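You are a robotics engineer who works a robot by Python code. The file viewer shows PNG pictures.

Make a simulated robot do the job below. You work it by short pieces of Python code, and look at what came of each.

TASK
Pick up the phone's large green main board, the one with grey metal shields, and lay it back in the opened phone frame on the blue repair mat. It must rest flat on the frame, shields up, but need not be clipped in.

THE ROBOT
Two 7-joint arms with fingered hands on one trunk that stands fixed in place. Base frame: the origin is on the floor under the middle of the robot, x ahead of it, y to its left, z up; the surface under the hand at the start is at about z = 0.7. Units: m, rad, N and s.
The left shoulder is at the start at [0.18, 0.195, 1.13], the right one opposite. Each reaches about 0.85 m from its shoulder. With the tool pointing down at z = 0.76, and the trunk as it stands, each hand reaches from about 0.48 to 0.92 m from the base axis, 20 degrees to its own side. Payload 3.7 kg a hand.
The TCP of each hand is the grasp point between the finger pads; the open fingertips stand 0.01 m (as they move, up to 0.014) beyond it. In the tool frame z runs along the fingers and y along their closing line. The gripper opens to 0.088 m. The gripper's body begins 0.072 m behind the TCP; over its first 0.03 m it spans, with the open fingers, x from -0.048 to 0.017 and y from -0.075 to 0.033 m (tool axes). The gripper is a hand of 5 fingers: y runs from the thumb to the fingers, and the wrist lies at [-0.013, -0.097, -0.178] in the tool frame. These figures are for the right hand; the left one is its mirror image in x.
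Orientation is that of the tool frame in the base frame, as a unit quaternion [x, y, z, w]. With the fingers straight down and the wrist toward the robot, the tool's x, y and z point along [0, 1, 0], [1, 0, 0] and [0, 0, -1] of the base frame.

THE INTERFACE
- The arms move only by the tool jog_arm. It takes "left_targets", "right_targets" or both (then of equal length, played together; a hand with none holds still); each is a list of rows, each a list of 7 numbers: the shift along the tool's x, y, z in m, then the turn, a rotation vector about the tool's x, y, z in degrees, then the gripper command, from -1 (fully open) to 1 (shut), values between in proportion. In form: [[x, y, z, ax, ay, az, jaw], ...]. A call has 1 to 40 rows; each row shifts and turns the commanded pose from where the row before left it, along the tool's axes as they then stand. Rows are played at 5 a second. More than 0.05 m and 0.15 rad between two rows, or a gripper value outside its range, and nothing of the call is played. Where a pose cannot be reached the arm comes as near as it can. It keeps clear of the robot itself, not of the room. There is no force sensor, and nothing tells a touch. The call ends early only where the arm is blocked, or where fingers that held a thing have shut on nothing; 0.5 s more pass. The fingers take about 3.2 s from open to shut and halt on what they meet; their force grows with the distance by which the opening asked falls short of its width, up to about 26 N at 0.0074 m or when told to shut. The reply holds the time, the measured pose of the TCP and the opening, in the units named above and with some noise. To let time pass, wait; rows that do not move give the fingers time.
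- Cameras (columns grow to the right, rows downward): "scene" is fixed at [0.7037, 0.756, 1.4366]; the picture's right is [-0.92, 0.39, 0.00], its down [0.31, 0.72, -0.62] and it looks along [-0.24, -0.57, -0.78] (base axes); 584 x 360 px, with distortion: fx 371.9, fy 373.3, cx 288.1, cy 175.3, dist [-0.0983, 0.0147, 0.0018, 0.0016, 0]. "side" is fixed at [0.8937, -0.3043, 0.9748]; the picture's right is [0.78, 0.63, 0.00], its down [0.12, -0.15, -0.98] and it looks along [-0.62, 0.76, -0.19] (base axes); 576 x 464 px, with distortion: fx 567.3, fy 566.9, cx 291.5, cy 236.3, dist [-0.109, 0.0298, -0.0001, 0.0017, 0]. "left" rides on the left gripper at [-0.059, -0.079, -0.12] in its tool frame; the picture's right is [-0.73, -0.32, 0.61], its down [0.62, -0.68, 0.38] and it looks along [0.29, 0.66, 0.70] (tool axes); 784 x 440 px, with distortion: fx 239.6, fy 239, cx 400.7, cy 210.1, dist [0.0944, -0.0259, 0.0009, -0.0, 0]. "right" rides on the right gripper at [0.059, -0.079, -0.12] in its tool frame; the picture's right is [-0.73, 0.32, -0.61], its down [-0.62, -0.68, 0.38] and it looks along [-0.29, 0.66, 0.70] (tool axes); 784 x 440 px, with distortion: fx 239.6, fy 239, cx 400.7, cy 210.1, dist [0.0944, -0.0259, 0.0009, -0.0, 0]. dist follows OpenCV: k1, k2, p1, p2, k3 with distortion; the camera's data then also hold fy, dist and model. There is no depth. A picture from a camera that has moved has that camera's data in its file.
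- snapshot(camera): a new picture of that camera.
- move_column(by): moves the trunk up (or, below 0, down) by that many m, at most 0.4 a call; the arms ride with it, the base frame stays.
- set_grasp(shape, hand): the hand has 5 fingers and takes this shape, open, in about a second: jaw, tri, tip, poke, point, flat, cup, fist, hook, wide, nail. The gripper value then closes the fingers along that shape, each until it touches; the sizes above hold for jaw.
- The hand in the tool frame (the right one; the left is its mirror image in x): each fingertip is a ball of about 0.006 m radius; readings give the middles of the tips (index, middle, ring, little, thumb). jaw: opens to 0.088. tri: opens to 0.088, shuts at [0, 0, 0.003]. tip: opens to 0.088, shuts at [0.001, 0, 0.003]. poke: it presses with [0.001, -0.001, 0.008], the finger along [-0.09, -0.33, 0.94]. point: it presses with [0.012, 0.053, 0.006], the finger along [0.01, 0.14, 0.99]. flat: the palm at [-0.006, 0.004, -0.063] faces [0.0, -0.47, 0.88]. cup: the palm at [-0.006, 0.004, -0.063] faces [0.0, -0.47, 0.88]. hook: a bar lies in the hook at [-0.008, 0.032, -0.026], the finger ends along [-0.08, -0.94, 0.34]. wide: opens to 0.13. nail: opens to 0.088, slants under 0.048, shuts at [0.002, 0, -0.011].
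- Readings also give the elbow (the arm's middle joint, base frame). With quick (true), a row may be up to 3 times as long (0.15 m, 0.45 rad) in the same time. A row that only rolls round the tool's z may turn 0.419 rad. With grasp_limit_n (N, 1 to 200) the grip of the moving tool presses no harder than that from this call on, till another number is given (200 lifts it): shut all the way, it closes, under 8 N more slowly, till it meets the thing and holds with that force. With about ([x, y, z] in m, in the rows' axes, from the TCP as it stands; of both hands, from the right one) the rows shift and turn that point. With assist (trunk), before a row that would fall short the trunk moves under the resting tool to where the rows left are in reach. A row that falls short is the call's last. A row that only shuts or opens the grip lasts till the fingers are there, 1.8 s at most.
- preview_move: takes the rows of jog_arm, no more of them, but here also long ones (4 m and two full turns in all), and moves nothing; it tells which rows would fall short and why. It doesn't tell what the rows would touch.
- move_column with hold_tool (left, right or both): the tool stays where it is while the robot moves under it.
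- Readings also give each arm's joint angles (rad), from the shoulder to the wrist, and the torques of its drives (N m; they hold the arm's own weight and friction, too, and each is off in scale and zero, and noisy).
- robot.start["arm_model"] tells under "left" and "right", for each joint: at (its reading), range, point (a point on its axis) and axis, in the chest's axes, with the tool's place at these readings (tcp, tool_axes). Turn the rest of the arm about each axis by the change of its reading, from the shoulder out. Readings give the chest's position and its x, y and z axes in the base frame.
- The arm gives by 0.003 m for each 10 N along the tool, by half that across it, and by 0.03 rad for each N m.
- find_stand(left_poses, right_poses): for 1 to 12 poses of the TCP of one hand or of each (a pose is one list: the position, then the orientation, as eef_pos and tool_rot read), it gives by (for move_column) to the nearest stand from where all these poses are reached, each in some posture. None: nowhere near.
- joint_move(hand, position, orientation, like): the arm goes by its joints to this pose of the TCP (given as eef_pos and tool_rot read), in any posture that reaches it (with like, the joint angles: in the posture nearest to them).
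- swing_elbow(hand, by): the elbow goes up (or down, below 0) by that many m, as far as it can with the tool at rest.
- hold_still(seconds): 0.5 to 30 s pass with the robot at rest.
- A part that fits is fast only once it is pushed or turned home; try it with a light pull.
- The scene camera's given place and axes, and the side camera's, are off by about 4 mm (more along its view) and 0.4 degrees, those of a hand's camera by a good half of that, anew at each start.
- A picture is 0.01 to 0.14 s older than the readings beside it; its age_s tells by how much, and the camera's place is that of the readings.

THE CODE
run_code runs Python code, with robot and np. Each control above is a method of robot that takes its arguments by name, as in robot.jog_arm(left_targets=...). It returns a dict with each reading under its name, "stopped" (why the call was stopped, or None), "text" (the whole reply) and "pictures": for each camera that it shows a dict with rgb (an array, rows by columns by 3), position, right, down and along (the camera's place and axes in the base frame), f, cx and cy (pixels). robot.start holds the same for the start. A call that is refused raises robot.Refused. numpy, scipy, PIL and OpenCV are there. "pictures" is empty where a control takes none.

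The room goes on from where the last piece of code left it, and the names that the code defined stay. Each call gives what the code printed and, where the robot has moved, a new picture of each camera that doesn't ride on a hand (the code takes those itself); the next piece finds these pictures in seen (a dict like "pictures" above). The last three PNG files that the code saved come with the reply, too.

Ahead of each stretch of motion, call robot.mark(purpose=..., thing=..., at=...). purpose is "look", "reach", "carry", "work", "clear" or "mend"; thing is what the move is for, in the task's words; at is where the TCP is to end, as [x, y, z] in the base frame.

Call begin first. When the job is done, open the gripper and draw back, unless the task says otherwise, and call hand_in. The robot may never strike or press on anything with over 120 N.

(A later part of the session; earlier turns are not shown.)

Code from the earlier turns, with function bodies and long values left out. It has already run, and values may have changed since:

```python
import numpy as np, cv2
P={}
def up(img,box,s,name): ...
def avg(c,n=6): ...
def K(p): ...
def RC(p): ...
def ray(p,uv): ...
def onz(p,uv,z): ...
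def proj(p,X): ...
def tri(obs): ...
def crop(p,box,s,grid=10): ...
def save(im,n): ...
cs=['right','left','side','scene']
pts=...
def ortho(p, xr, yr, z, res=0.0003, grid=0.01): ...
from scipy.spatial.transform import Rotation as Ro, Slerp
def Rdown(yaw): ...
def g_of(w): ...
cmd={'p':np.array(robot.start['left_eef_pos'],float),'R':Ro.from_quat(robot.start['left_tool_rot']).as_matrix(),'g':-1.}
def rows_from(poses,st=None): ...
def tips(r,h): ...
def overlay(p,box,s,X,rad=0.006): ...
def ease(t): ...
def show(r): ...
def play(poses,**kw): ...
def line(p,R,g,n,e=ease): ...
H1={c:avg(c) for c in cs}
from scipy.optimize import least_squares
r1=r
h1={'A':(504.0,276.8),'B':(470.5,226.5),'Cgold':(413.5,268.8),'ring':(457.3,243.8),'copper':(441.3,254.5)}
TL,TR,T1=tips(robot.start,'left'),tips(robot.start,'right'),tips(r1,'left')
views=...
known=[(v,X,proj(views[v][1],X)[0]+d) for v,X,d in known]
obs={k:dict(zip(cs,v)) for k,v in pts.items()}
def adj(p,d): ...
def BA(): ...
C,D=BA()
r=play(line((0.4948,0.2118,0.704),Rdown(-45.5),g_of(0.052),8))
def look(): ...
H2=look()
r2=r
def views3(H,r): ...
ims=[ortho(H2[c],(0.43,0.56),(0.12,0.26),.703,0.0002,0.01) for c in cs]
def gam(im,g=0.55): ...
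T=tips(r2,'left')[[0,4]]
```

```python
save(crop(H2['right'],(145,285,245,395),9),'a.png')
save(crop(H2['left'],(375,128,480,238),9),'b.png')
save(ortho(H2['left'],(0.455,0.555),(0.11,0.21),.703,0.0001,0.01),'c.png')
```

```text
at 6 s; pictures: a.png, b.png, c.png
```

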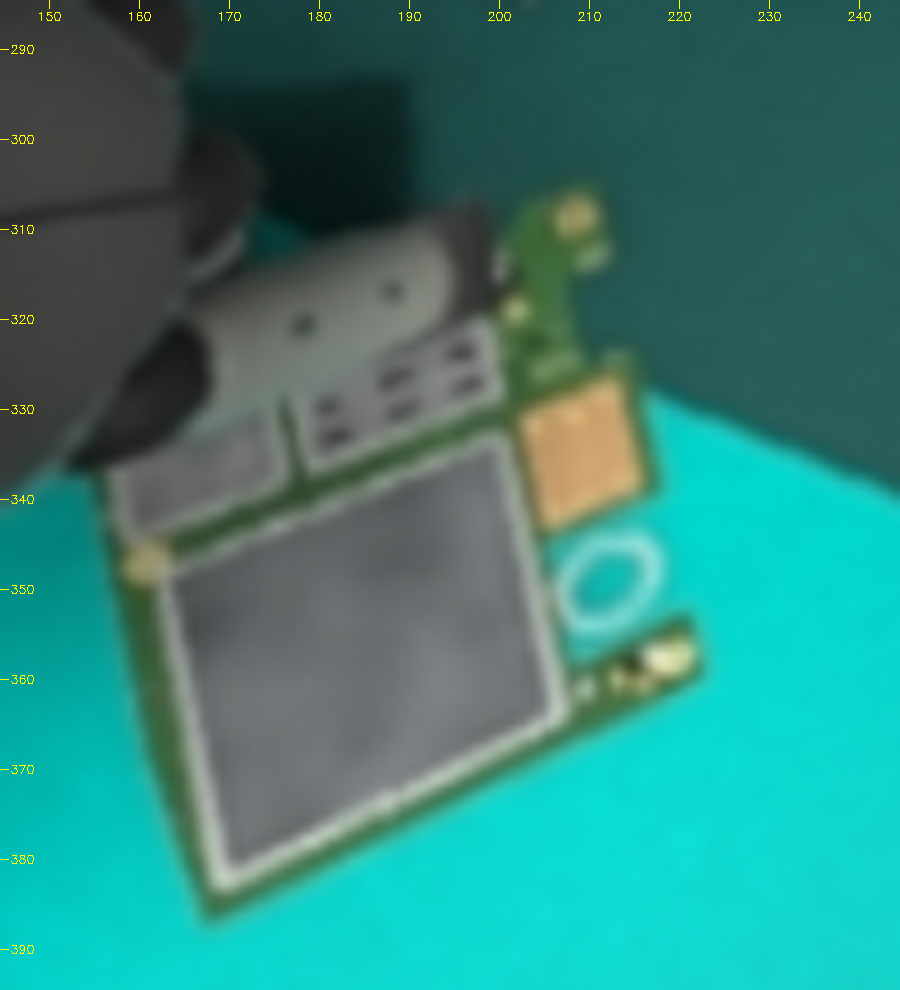

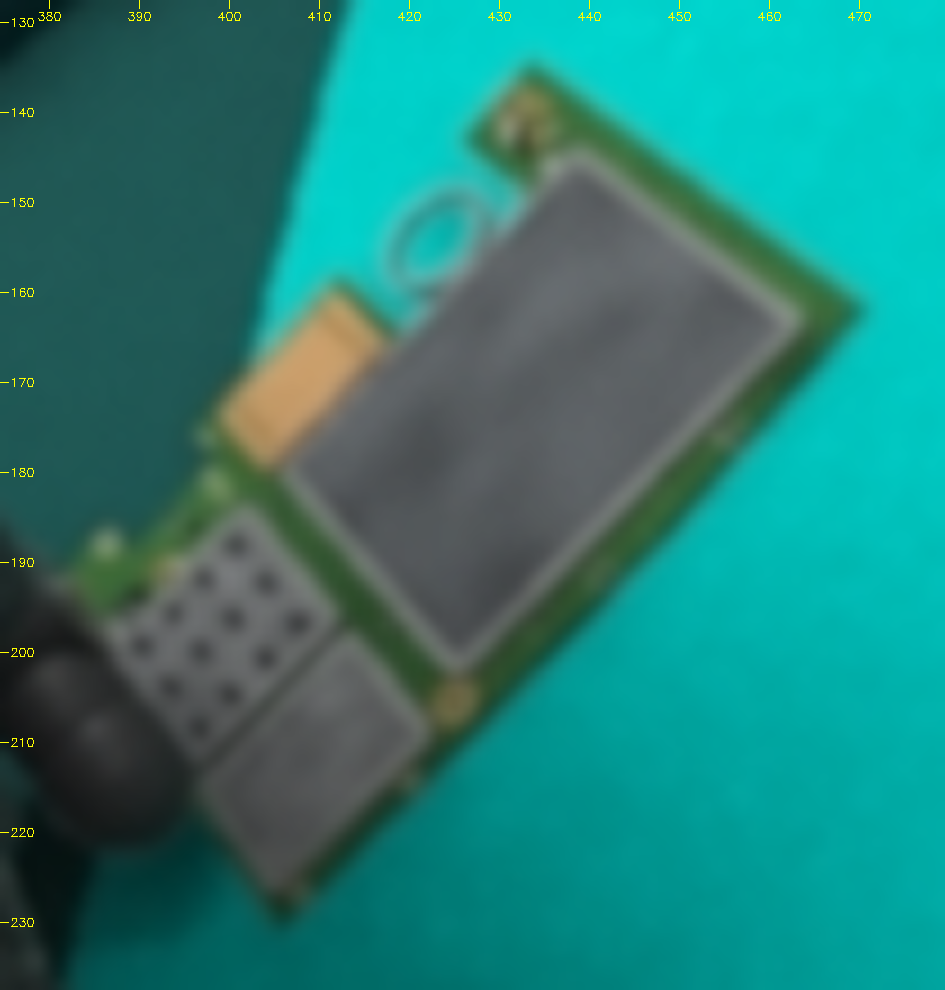

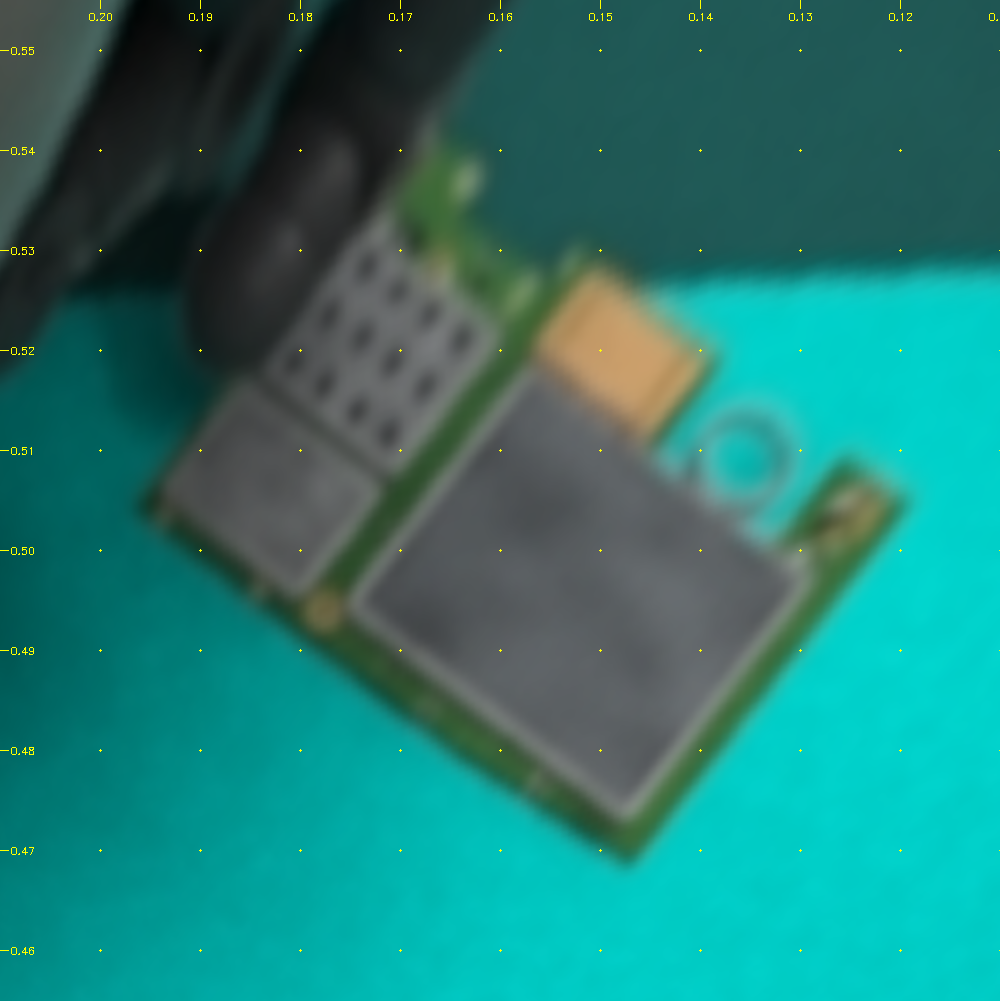

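```python
raw2=avg('left')
views['h2']=('left',raw2)
obs['A2']={'right':(167.8,387.3),'h2':(470.9,162.1),'side':(251.3,361.7)}
obs['B2']={'right':(222.8,359.5),'h2':(433.7,134.2),'side':(258.2,378.7)}
obs['ring2']={'right':(212.3,349.3),'h2':(423.3,154.2),'side':(271.2,374.5)}
obs['gold2']={'right':(160.8,347.3),'h2':(424.9,205.5)}
obs['Cgold2']={'right':(208.4,308.5),'side':(313,371.8),'scene':(256.3,166.3)}
obs['copper2']={'right':(209.2,335),'h2':(408.2,169.7),'side':(286,372.4)}
C,D=BA()
for z in (.702,.7025,.703):
    Q=[onz(C['h2'],u,z) for u in [(470.9,162.1),(433.7,134.2),(405.8,230),(412.3,158.2),(396.3,176)]]
    e=Q[2]-Q[0]; L=np.linalg.norm(e); e/=L; nrm=np.array([e[1],-e[0],0]); m=(Q[3]+Q[4])/2; w=(m-Q[0])@nrm
    print(z,L,w,np.degrees(np.arctan2(nrm[1],nrm[0])),m-nrm*w/2,(m-Q[0])@e)
print(robot.preview_move(left_targets=rows_from([((0.506,0.16,0.73),Rdown(-36),0),((0.506,0.16,0.695),Rdown(-36),0)]))['text'])
```

```text
A [0.4562 0.2062 0.7023] [0.0004 0.0004 0.0007]
B [0.487  0.1727 0.7022] [0.0005 0.0004 0.0007]
Cgold [0.5307 0.2165 0.7028] [0.0005 0.0004 0.0007]
D [0.5006 0.25   0.702 ] [0.0005 0.0004 0.0007]
ring [0.4943 0.1887 0.7031] [0.0005 0.0004 0.0008]
copper [0.5064 0.1997 0.7034] [0.0005 0.0004 0.0007]
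shieldA [0.4598 0.2074 0.7038] [0.0005 0.0004 0.0008]
A2 [0.4703 0.1461 0.7015] [0.0005 0.0006 0.0009]
B2 [0.5063 0.1184 0.7022] [0.0006 0.0006 0.0007]
ring2 [0.5106 0.1352 0.7023] [0.0006 0.0005 0.0007]
gold2 [0.4956 0.1776 0.7025] [0.0005 0.0005 0.001 ]
Cgold2 [0.5424 0.1691 0.7029] [0.0007 0.0007 0.0008]
copper2 [0.5206 0.1483 0.703 ] [0.0006 0.0005 0.0007]
cost 15.079599268193512 180 [[ 0.0017  0.0007 -0.0053  0.0022 -0.0004  0.0008]
 [-0.0005 -0.0003  0.0004  0.001   0.0004  0.001 ]
 [ 0.0005 -0.0011 -0.0002  0.0032 -0.0018  0.0046]
 [-0.0009  0.0003 -0.0005  0.0054 -0.0016  0.0038]]
0.702 0.061544582378030566 0.046772408203531575 -36.415110328563145 [0.507782  0.1587612 0.702    ] 0.03232304767989767
0.7025 0.06129421464757456 0.04658213472636416 -36.415110328563166 [0.50734001 0.15904017 0.7025    ] 0.03219155522716917
0.703 0.06104384691711852 0.04639186124919689 -36.4151103285631 [0.50689801 0.15931915 0.703     ] 0.03206006277444066
every row is in reach
left fingertips at the last pose, as now bent (base frame): [[0.532, 0.142, 0.703], [0.507, 0.169, 0.735], [0.514, 0.182, 0.742], [0.519, 0.19, 0.747], [0.48, 0.181, 0.704]]
at 6 s; pictures: scene, side
```

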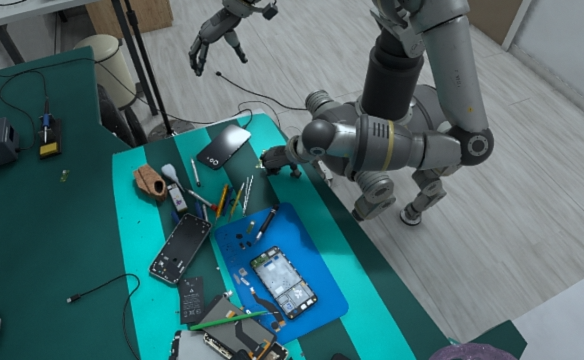

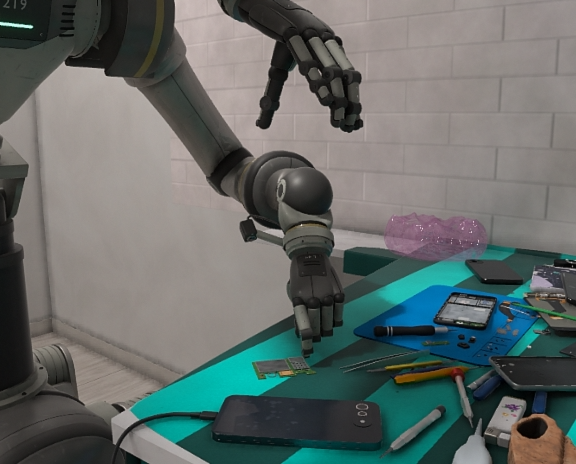

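```python
def arc(p,R,g,n,h0,h1):
    # quintic Bezier: leaves and arrives vertically
    p0=cmd['p']; p=np.array(p,float); z=np.array([0,0,1.])
    cp=[p0,p0+z*h0*.6,p0+z*h0,p+z*h1,p+z*h1*.6,p]
    from math import comb
    sl=Slerp([0,1],Ro.from_matrix([cmd['R'],R])); out=[]
    for i in range(1,n+1):
        s=i/n; t=.5*s+.5*ease(s); b=[comb(5,k)*t**k*(1-t)**(5-k) for k in range(6)]
        out.append((sum(w*c for w,c in zip(b,cp)),sl(min(1,sum(b[3:]))).as_matrix(),g))
    return out
robot.mark(purpose='mend',thing="phone's large green main board",at=[0.507,0.159,0.697])
r=play(arc((0.5066,0.1588,0.705),Rdown(-36.4),cmd['g'],10,0.022,0.022))
H3=look(); r3=r; T=tips(r,'left')[[0,4]]; print(T)
def omark(im,xr,yr,res,X,rad=0.006,col=(255,0,0)):
    for x in X: cv2.circle(im,(int(round((yr[1]-x[1])/res)),int(round((xr[1]-x[0])/res))),int(rad/res),col,1)
    return im
xr,yr=(0.455,0.555),(0.11,0.21)
save(omark(ortho(H3['left'],xr,yr,.7025,0.0001,0.01),xr,yr,0.0001,T),'a.png')
save(gam(overlay(H3['left'],(350,180,510,370),6,T)),'b.png')
save(gam(overlay(H3['side'],(240,320,340,390),10,T)),'c.png')
```

```text
stopped None
clock 8.7
left_eef_pos [0.5077, 0.1604, 0.7058]
left_tool_rot [0.894, 0.449, -0.001, 0.0]
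left_finger_gap 0.0513
left_fingertips [[0.0005, 0.0315, -0.0077], [0.0066, -0.0046, -0.0404], [0.0208, -0.0062, -0.0475], [0.0307, -0.0069, -0.0516], [0.0003, -0.033, -0.0095]]
left_joint angles [0.319, 0.618, -0.318, 2.15, 0.583, -1.114, -0.075]
left_joint torques [4.68, 5.9, 3.25, 6.22, 0.0, 0.44, 0.12]
[[0.53327973 0.14199821 0.71347083]
 [0.4814255  0.18035464 0.71532905]]
at 9 s; pictures: scene, side, a.png, b.png, c.png
```

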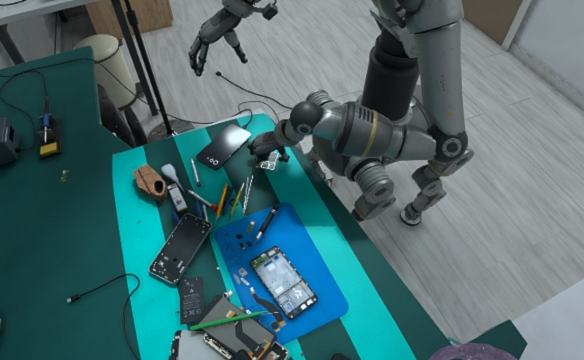

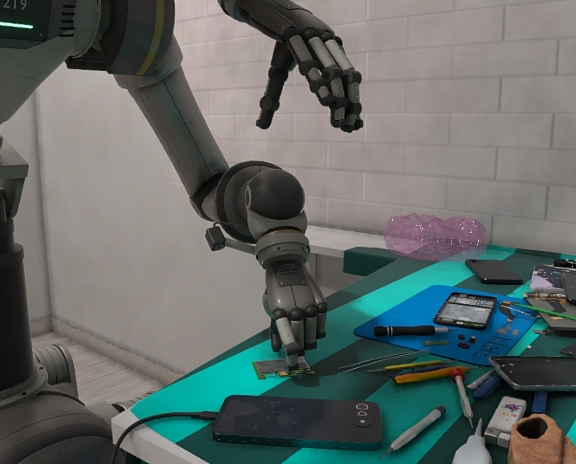

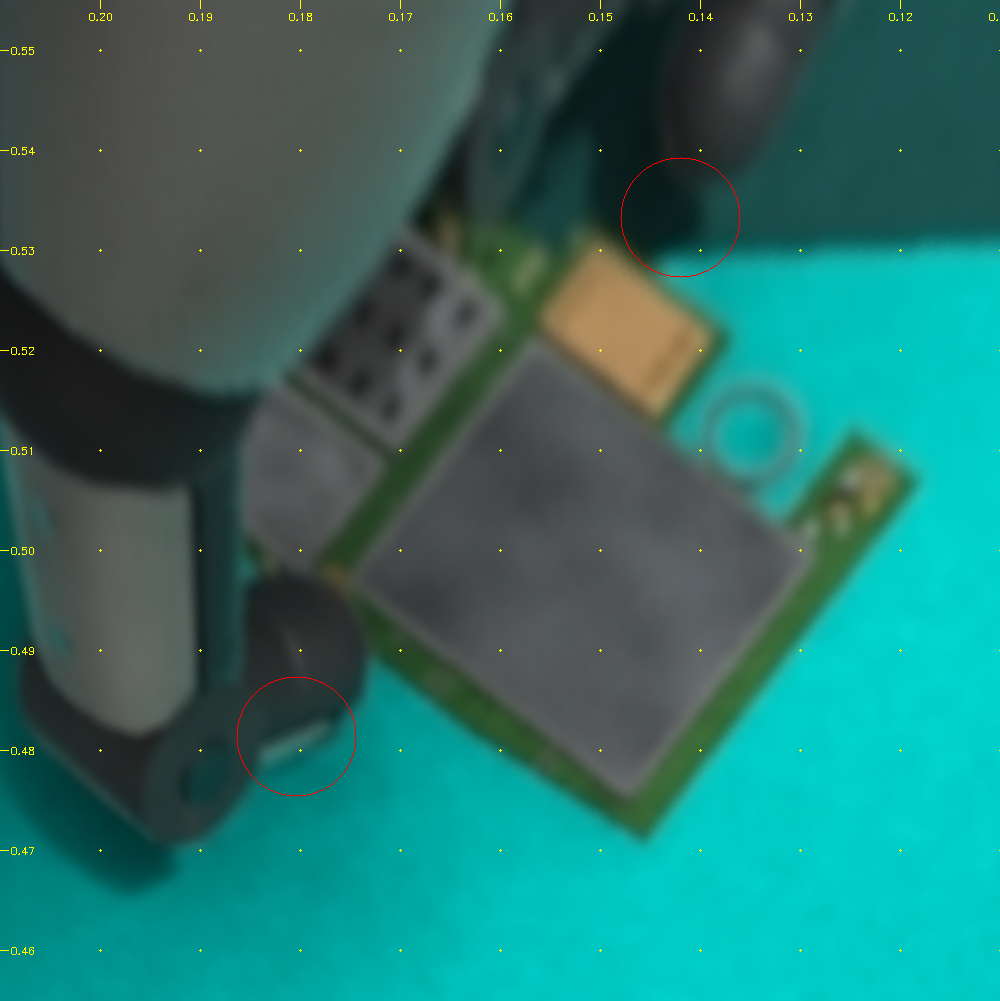

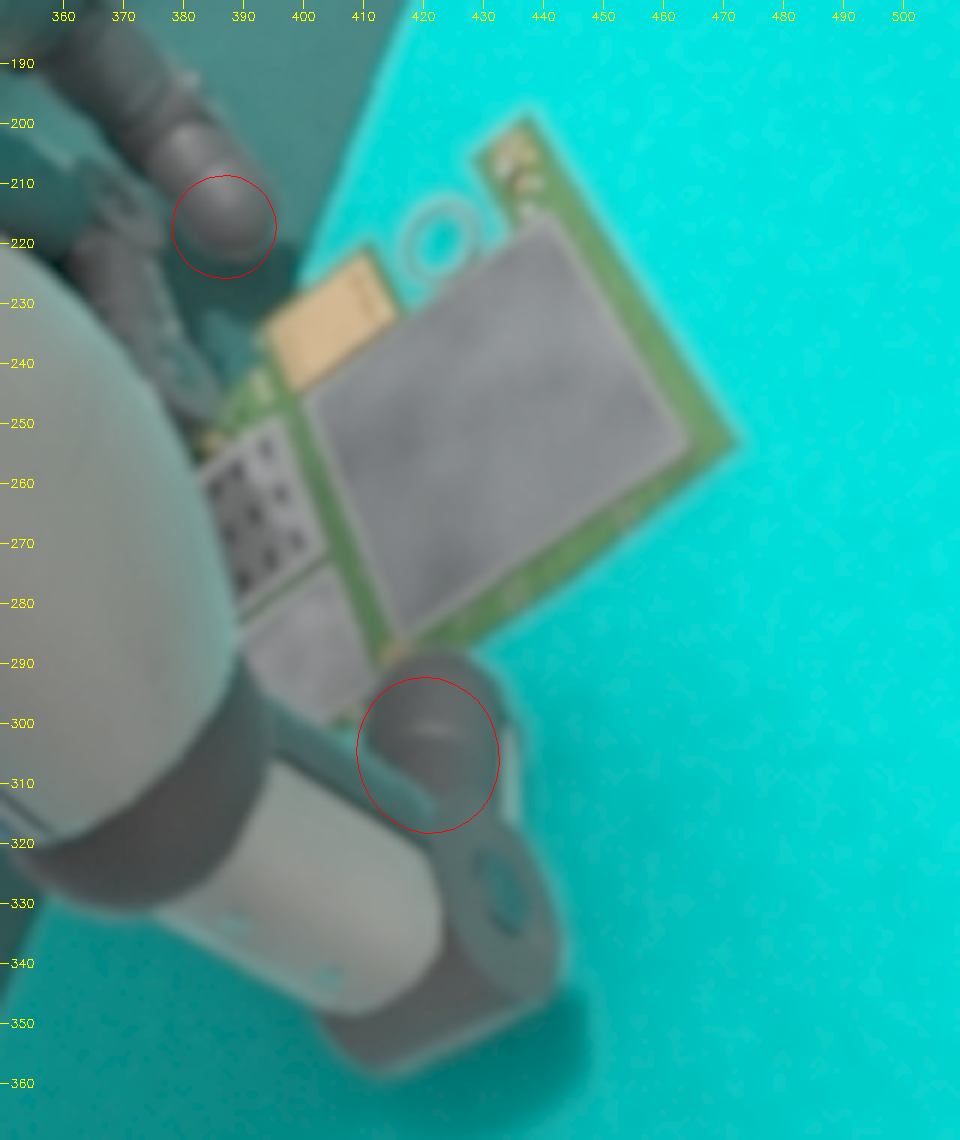

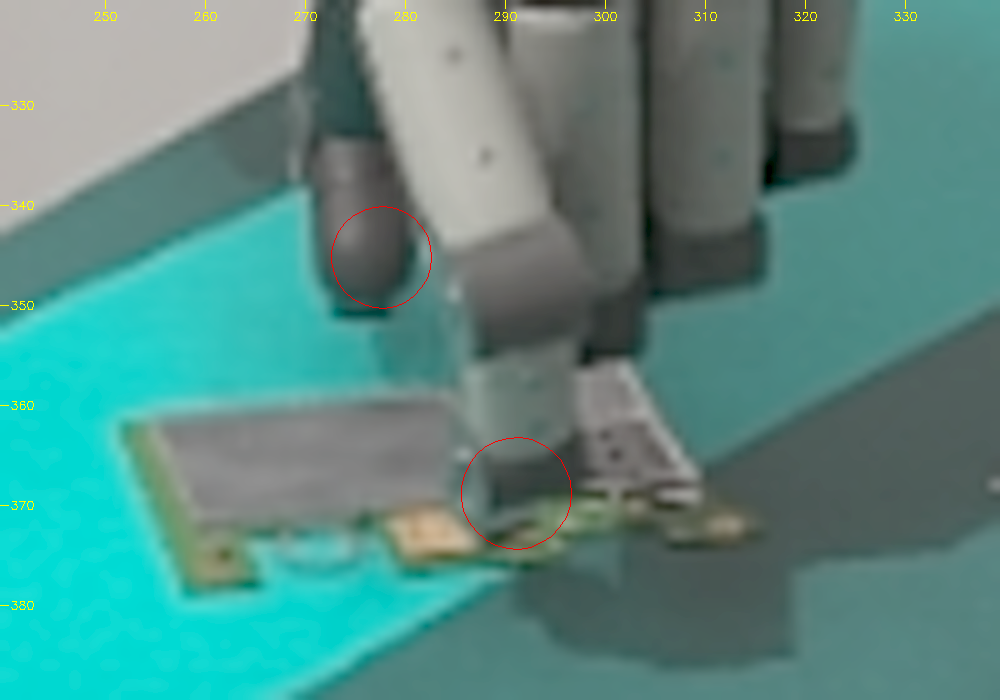

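```python
robot.mark(purpose='reach',thing="phone's large green main board",at=[0.5075,0.158,0.696])
r=play(line((0.5071,0.1578,0.696),cmd['R'],cmd['g'],4))
H4=look(); r4=r; T=tips(r,'left')[[0,4]]; print(T)
save(omark(ortho(H4['left'],xr,yr,.7025,0.0001,0.01),xr,yr,0.0001,T),'a.png')
save(gam(crop(H4['left'],(350,180,510,370),6)),'b.png')
save(gam(crop(H4['side'],(240,320,340,390),10)),'c.png')
```

```text
stopped None
clock 10.0
left_eef_pos [0.5075, 0.1582, 0.6979]
left_tool_rot [0.894, 0.449, 0.0, -0.001]
left_finger_gap 0.0509
left_fingertips [[0.0004, 0.0308, -0.009], [0.0066, -0.0046, -0.0404], [0.0208, -0.0062, -0.0475], [0.0307, -0.0069, -0.0516], [0.0003, -0.033, -0.0095]]
left_joint angles [0.318, 0.611, -0.326, 2.131, 0.574, -1.094, -0.084]
left_joint torques [4.35, 6.04, 2.29, 4.76, 0.1, 0.12, 0.1]
[[0.53245284 0.14011306 0.70684532]
 [0.48121705 0.17812908 0.7074592 ]]
at 10 s; pictures: scene, side, a.png, b.png, c.png
```

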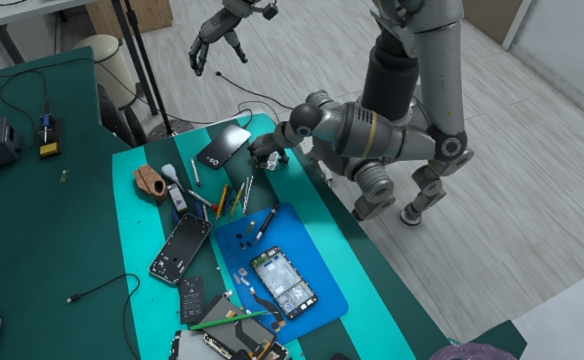

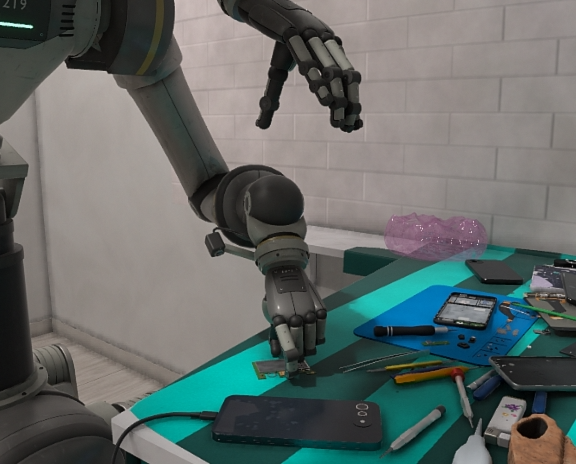

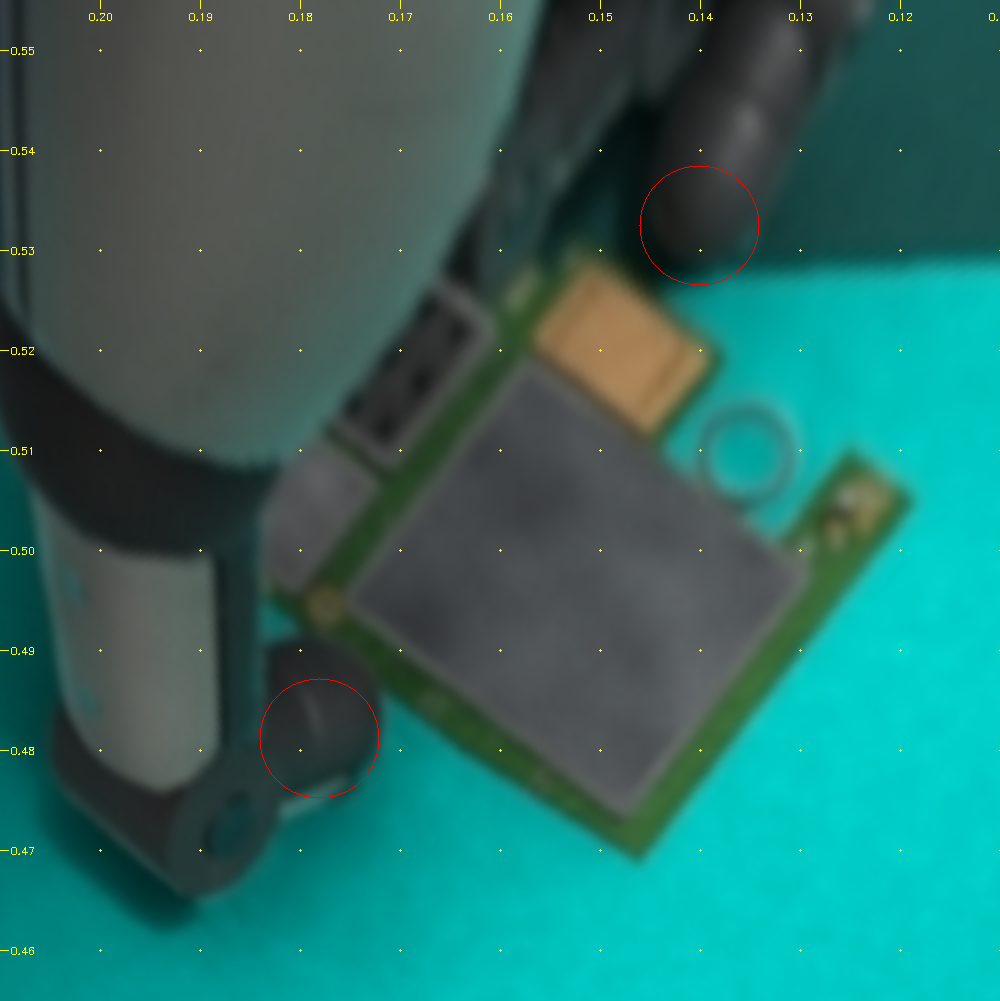

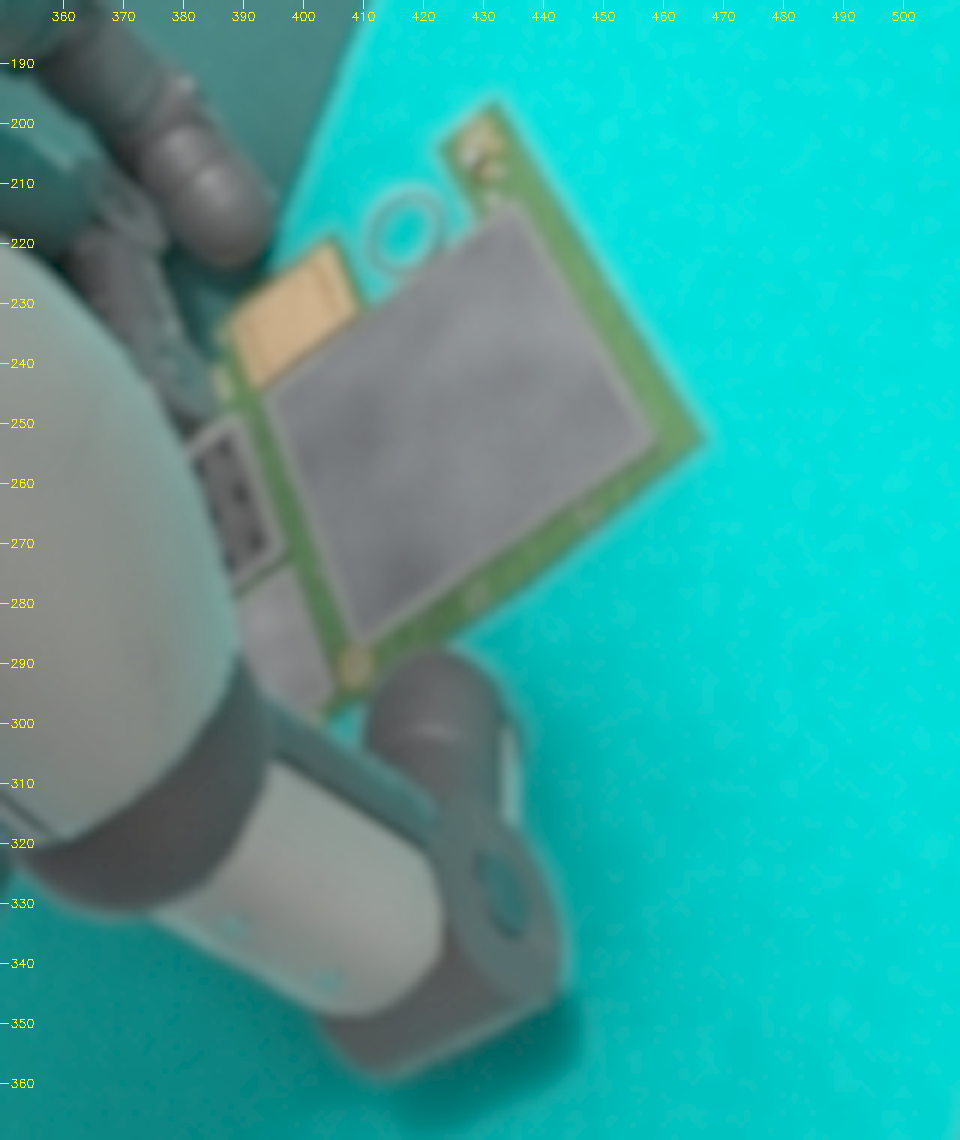

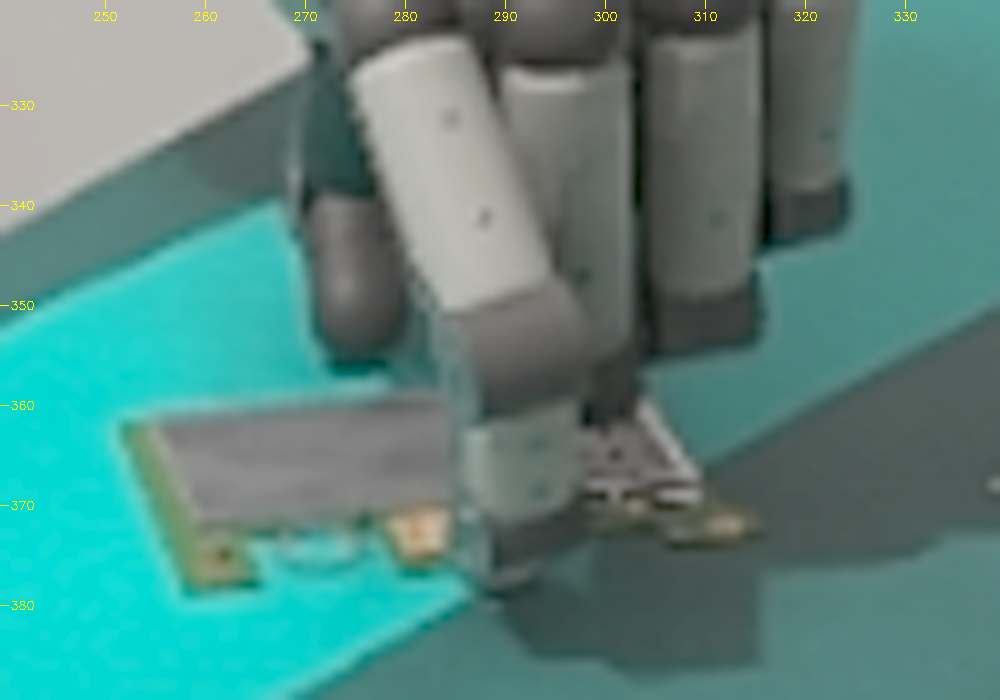

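```python
r=play([(cmd['p'],cmd['R'],1.0)],grasp_limit_n=5)
H5=look(); r5=r; T=tips(r,'left')[[0,4]]; print(T)
save(gam(crop(H5['left'],(350,180,510,370),6)),'b.png')
save(gam(crop(H5['side'],(240,320,340,390),10)),'c.png')
```

```text
stopped None
clock 11.3
left_eef_pos [0.5073, 0.1576, 0.6967]
left_tool_rot [0.894, 0.449, -0.001, 0.0]
left_finger_gap 0.0411
left_fingertips [[-0.0009, 0.0272, -0.0106], [0.0073, -0.0022, -0.0429], [0.0206, -0.0065, -0.049], [0.03, -0.0074, -0.0544], [-0.0006, -0.0269, -0.0109]]
left_joint angles [0.316, 0.609, -0.328, 2.128, 0.574, -1.093, -0.086]
left_joint torques [5.55, 6.12, 3.2, 6.24, 0.07, 0.34, 0.14]
[[0.52859972 0.1406455  0.70727718]
 [0.48538363 0.17319144 0.70762519]]
at 11 s; pictures: scene, side, b.png, c.png
```

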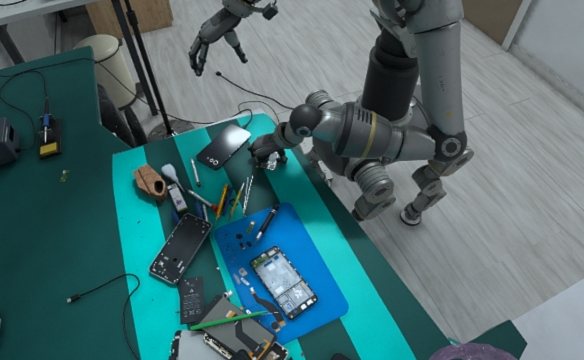

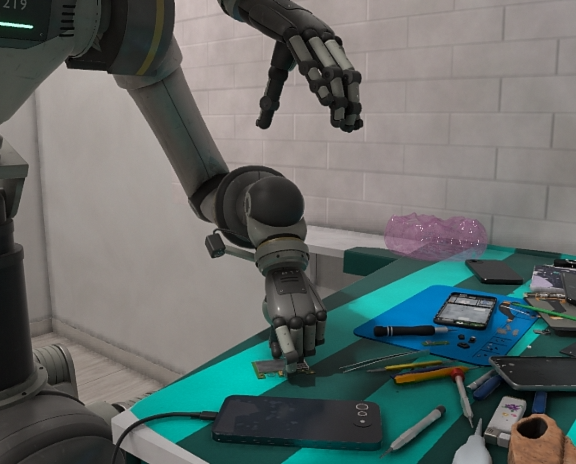

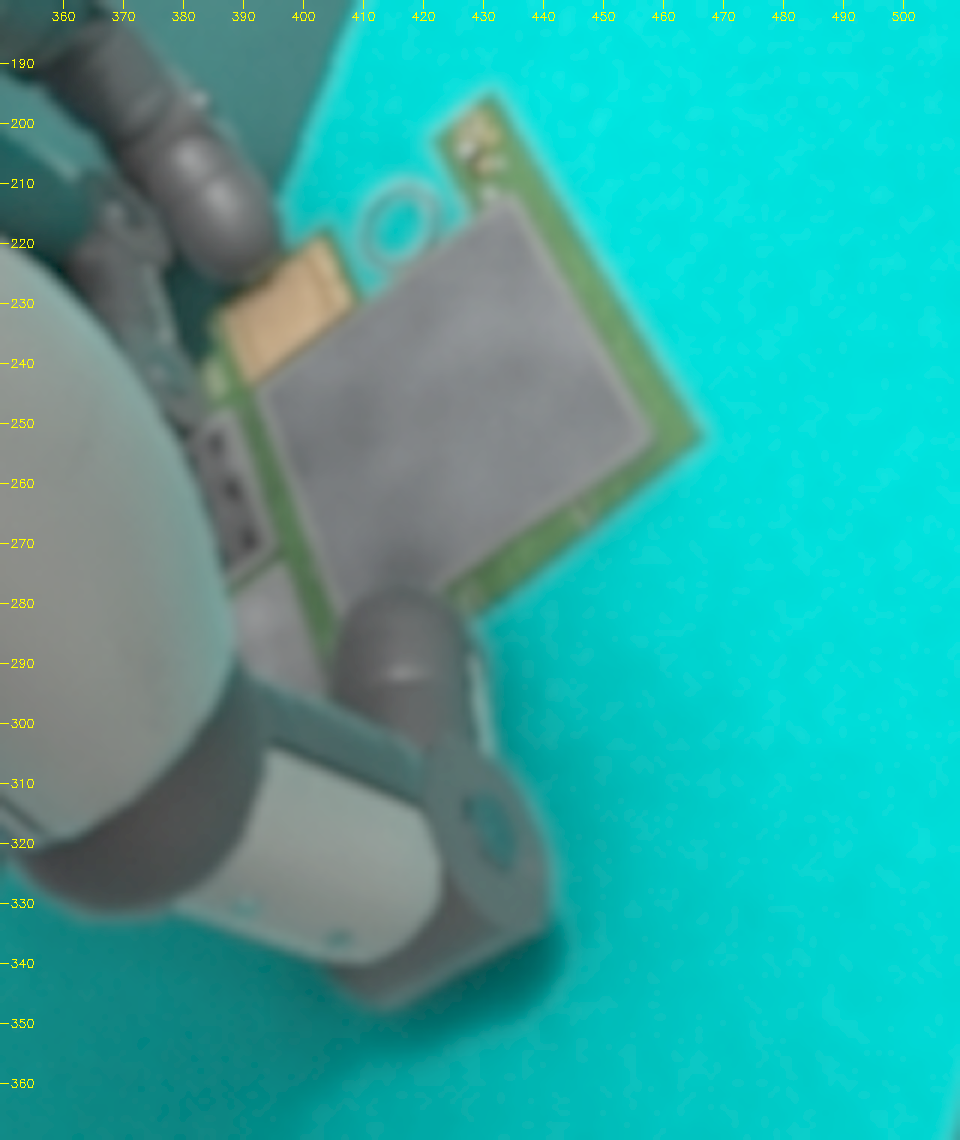

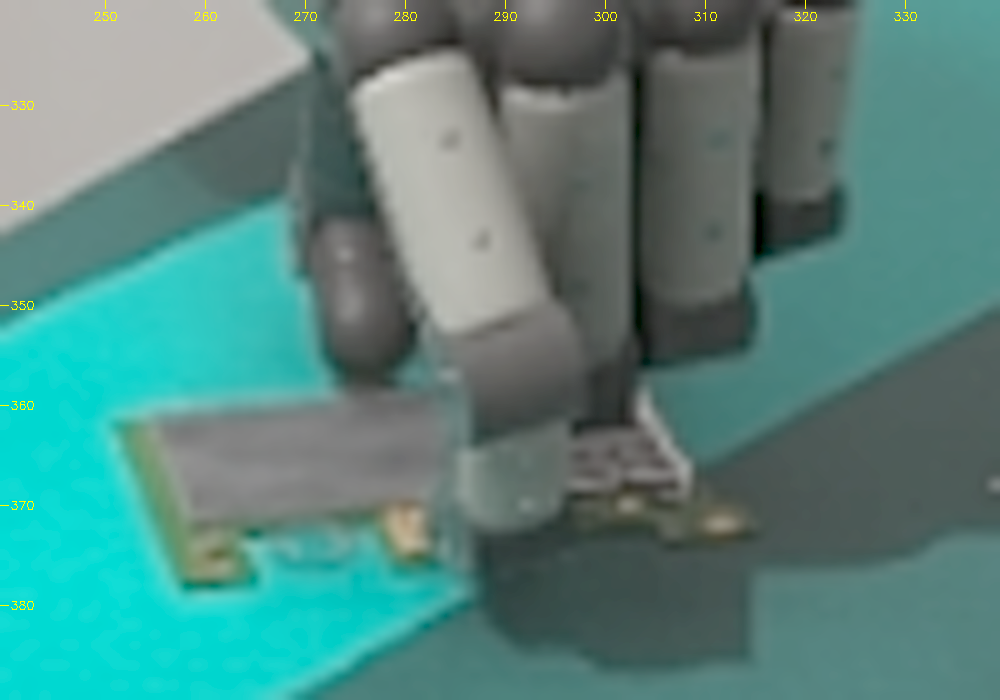

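```python
robot.mark(purpose='carry',thing="phone's large green main board",at=[0.598,0.458,0.705])
p0=cmd['p'].copy()
r=play([(p0+[0,0,dz],cmd['R'],1.0) for dz in (0.004,0.012,0.020,0.028,0.036)])
H6=look(); r6=r; T=tips(r,'left')[[0,4]]; print(T)
save(gam(crop(H6['left'],(350,180,510,370),6)),'b.png')
save(gam(crop(H6['side'],(240,295,340,385),10)),'c.png')
save(gam(crop(H6['scene'],(230,125,320,185),11)),'a.png')
```

```text
stopped None
clock 12.7
left_eef_pos [0.507, 0.1577, 0.7325]
left_tool_rot [0.894, 0.449, -0.001, 0.0]
left_finger_gap 0.041
left_fingertips [[-0.0012, 0.0266, -0.0108], [0.0071, -0.0037, -0.0485], [0.0217, -0.0048, -0.0545], [0.0306, -0.0045, -0.0575], [-0.0006, -0.0269, -0.0109]]
left_joint angles [0.34, 0.621, -0.291, 2.218, 0.6, -1.197, -0.049]
left_joint torques [5.94, 6.64, 3.52, 6.04, 0.15, 0.4, 0.14]
[[0.52763965 0.14086332 0.74327826]
 [0.48508363 0.17329144 0.74342519]]
at 13 s; pictures: scene, side, b.png, c.png, a.png
```

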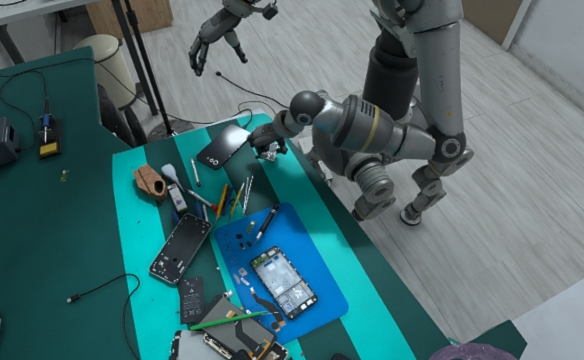

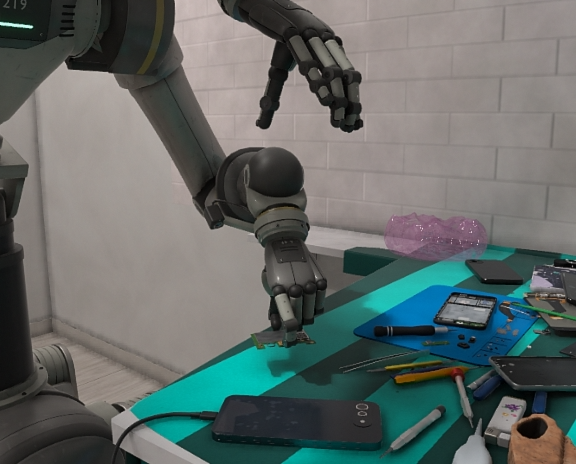

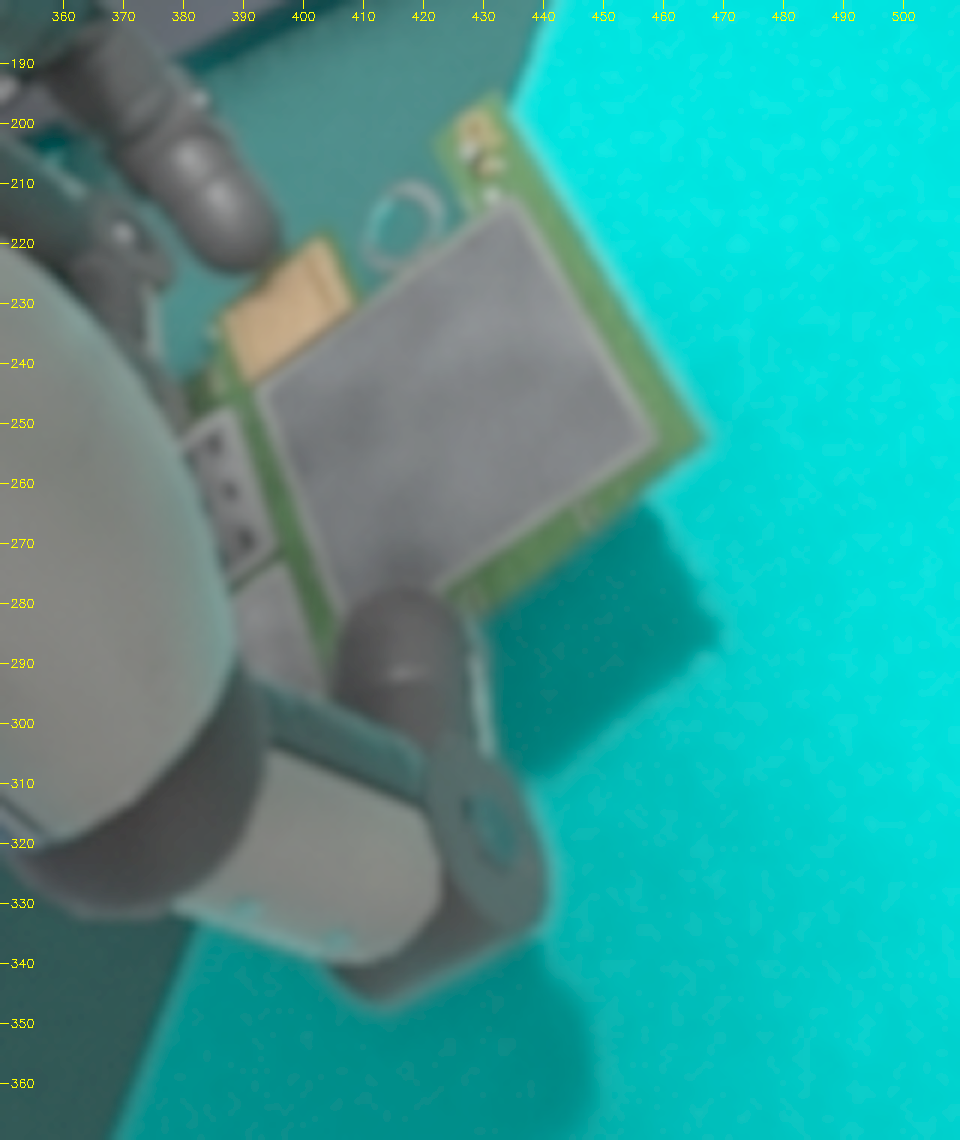

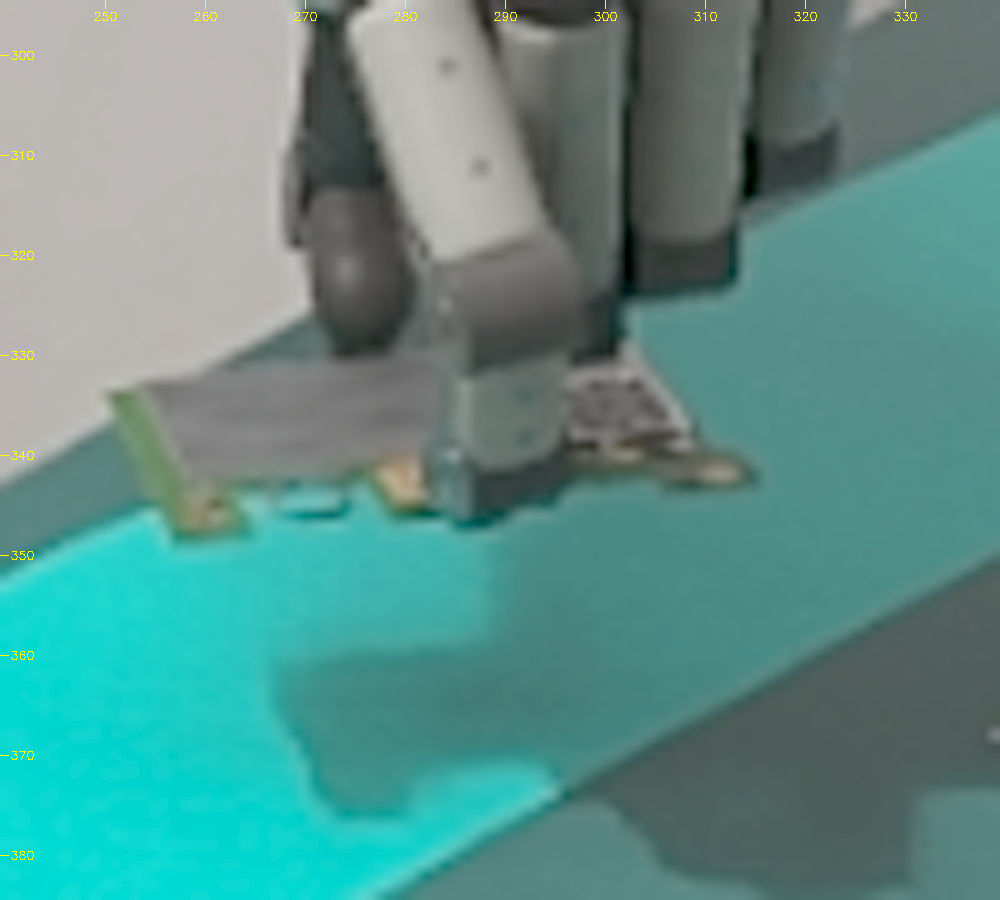

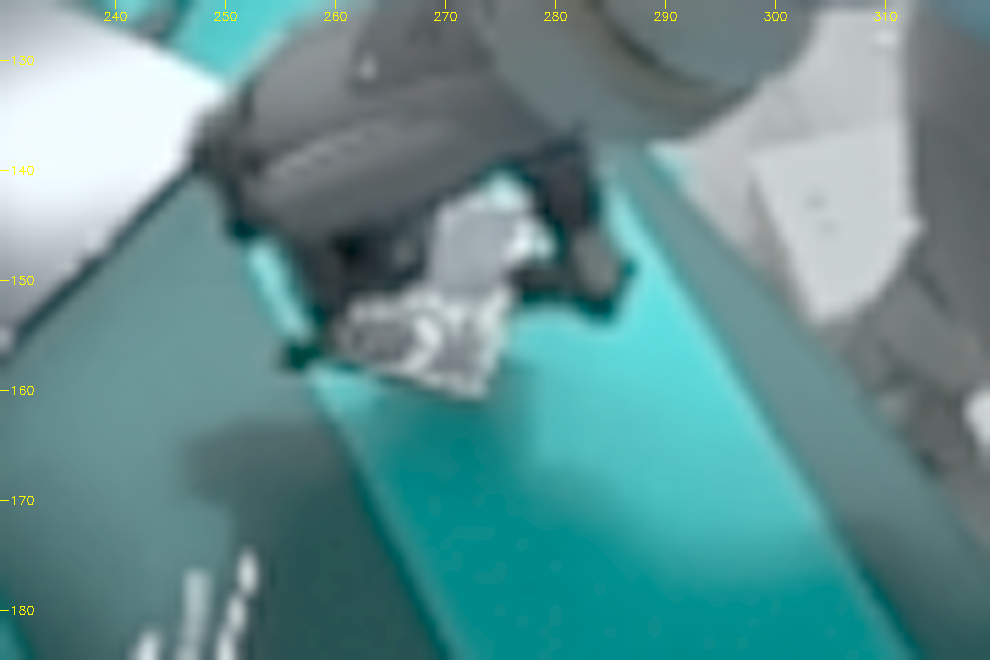

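```python
S=adj(avg('side',16),D[2]); Sc=adj(avg('scene',16),D[3])
save(gam(crop(S,(428,285,504,337),16,5),0.7),'a.png')
save(crop(Sc,(245,240,325,325),13,5),'b.png')
save(np.hstack([gam(crop(C['left'],(378,160,468,255),8),.8),gam(crop(C['right'],(0,75,90,170),8),.8)]),'c.png')
```

```text
at 13 s; pictures: a.png, b.png, c.png
```

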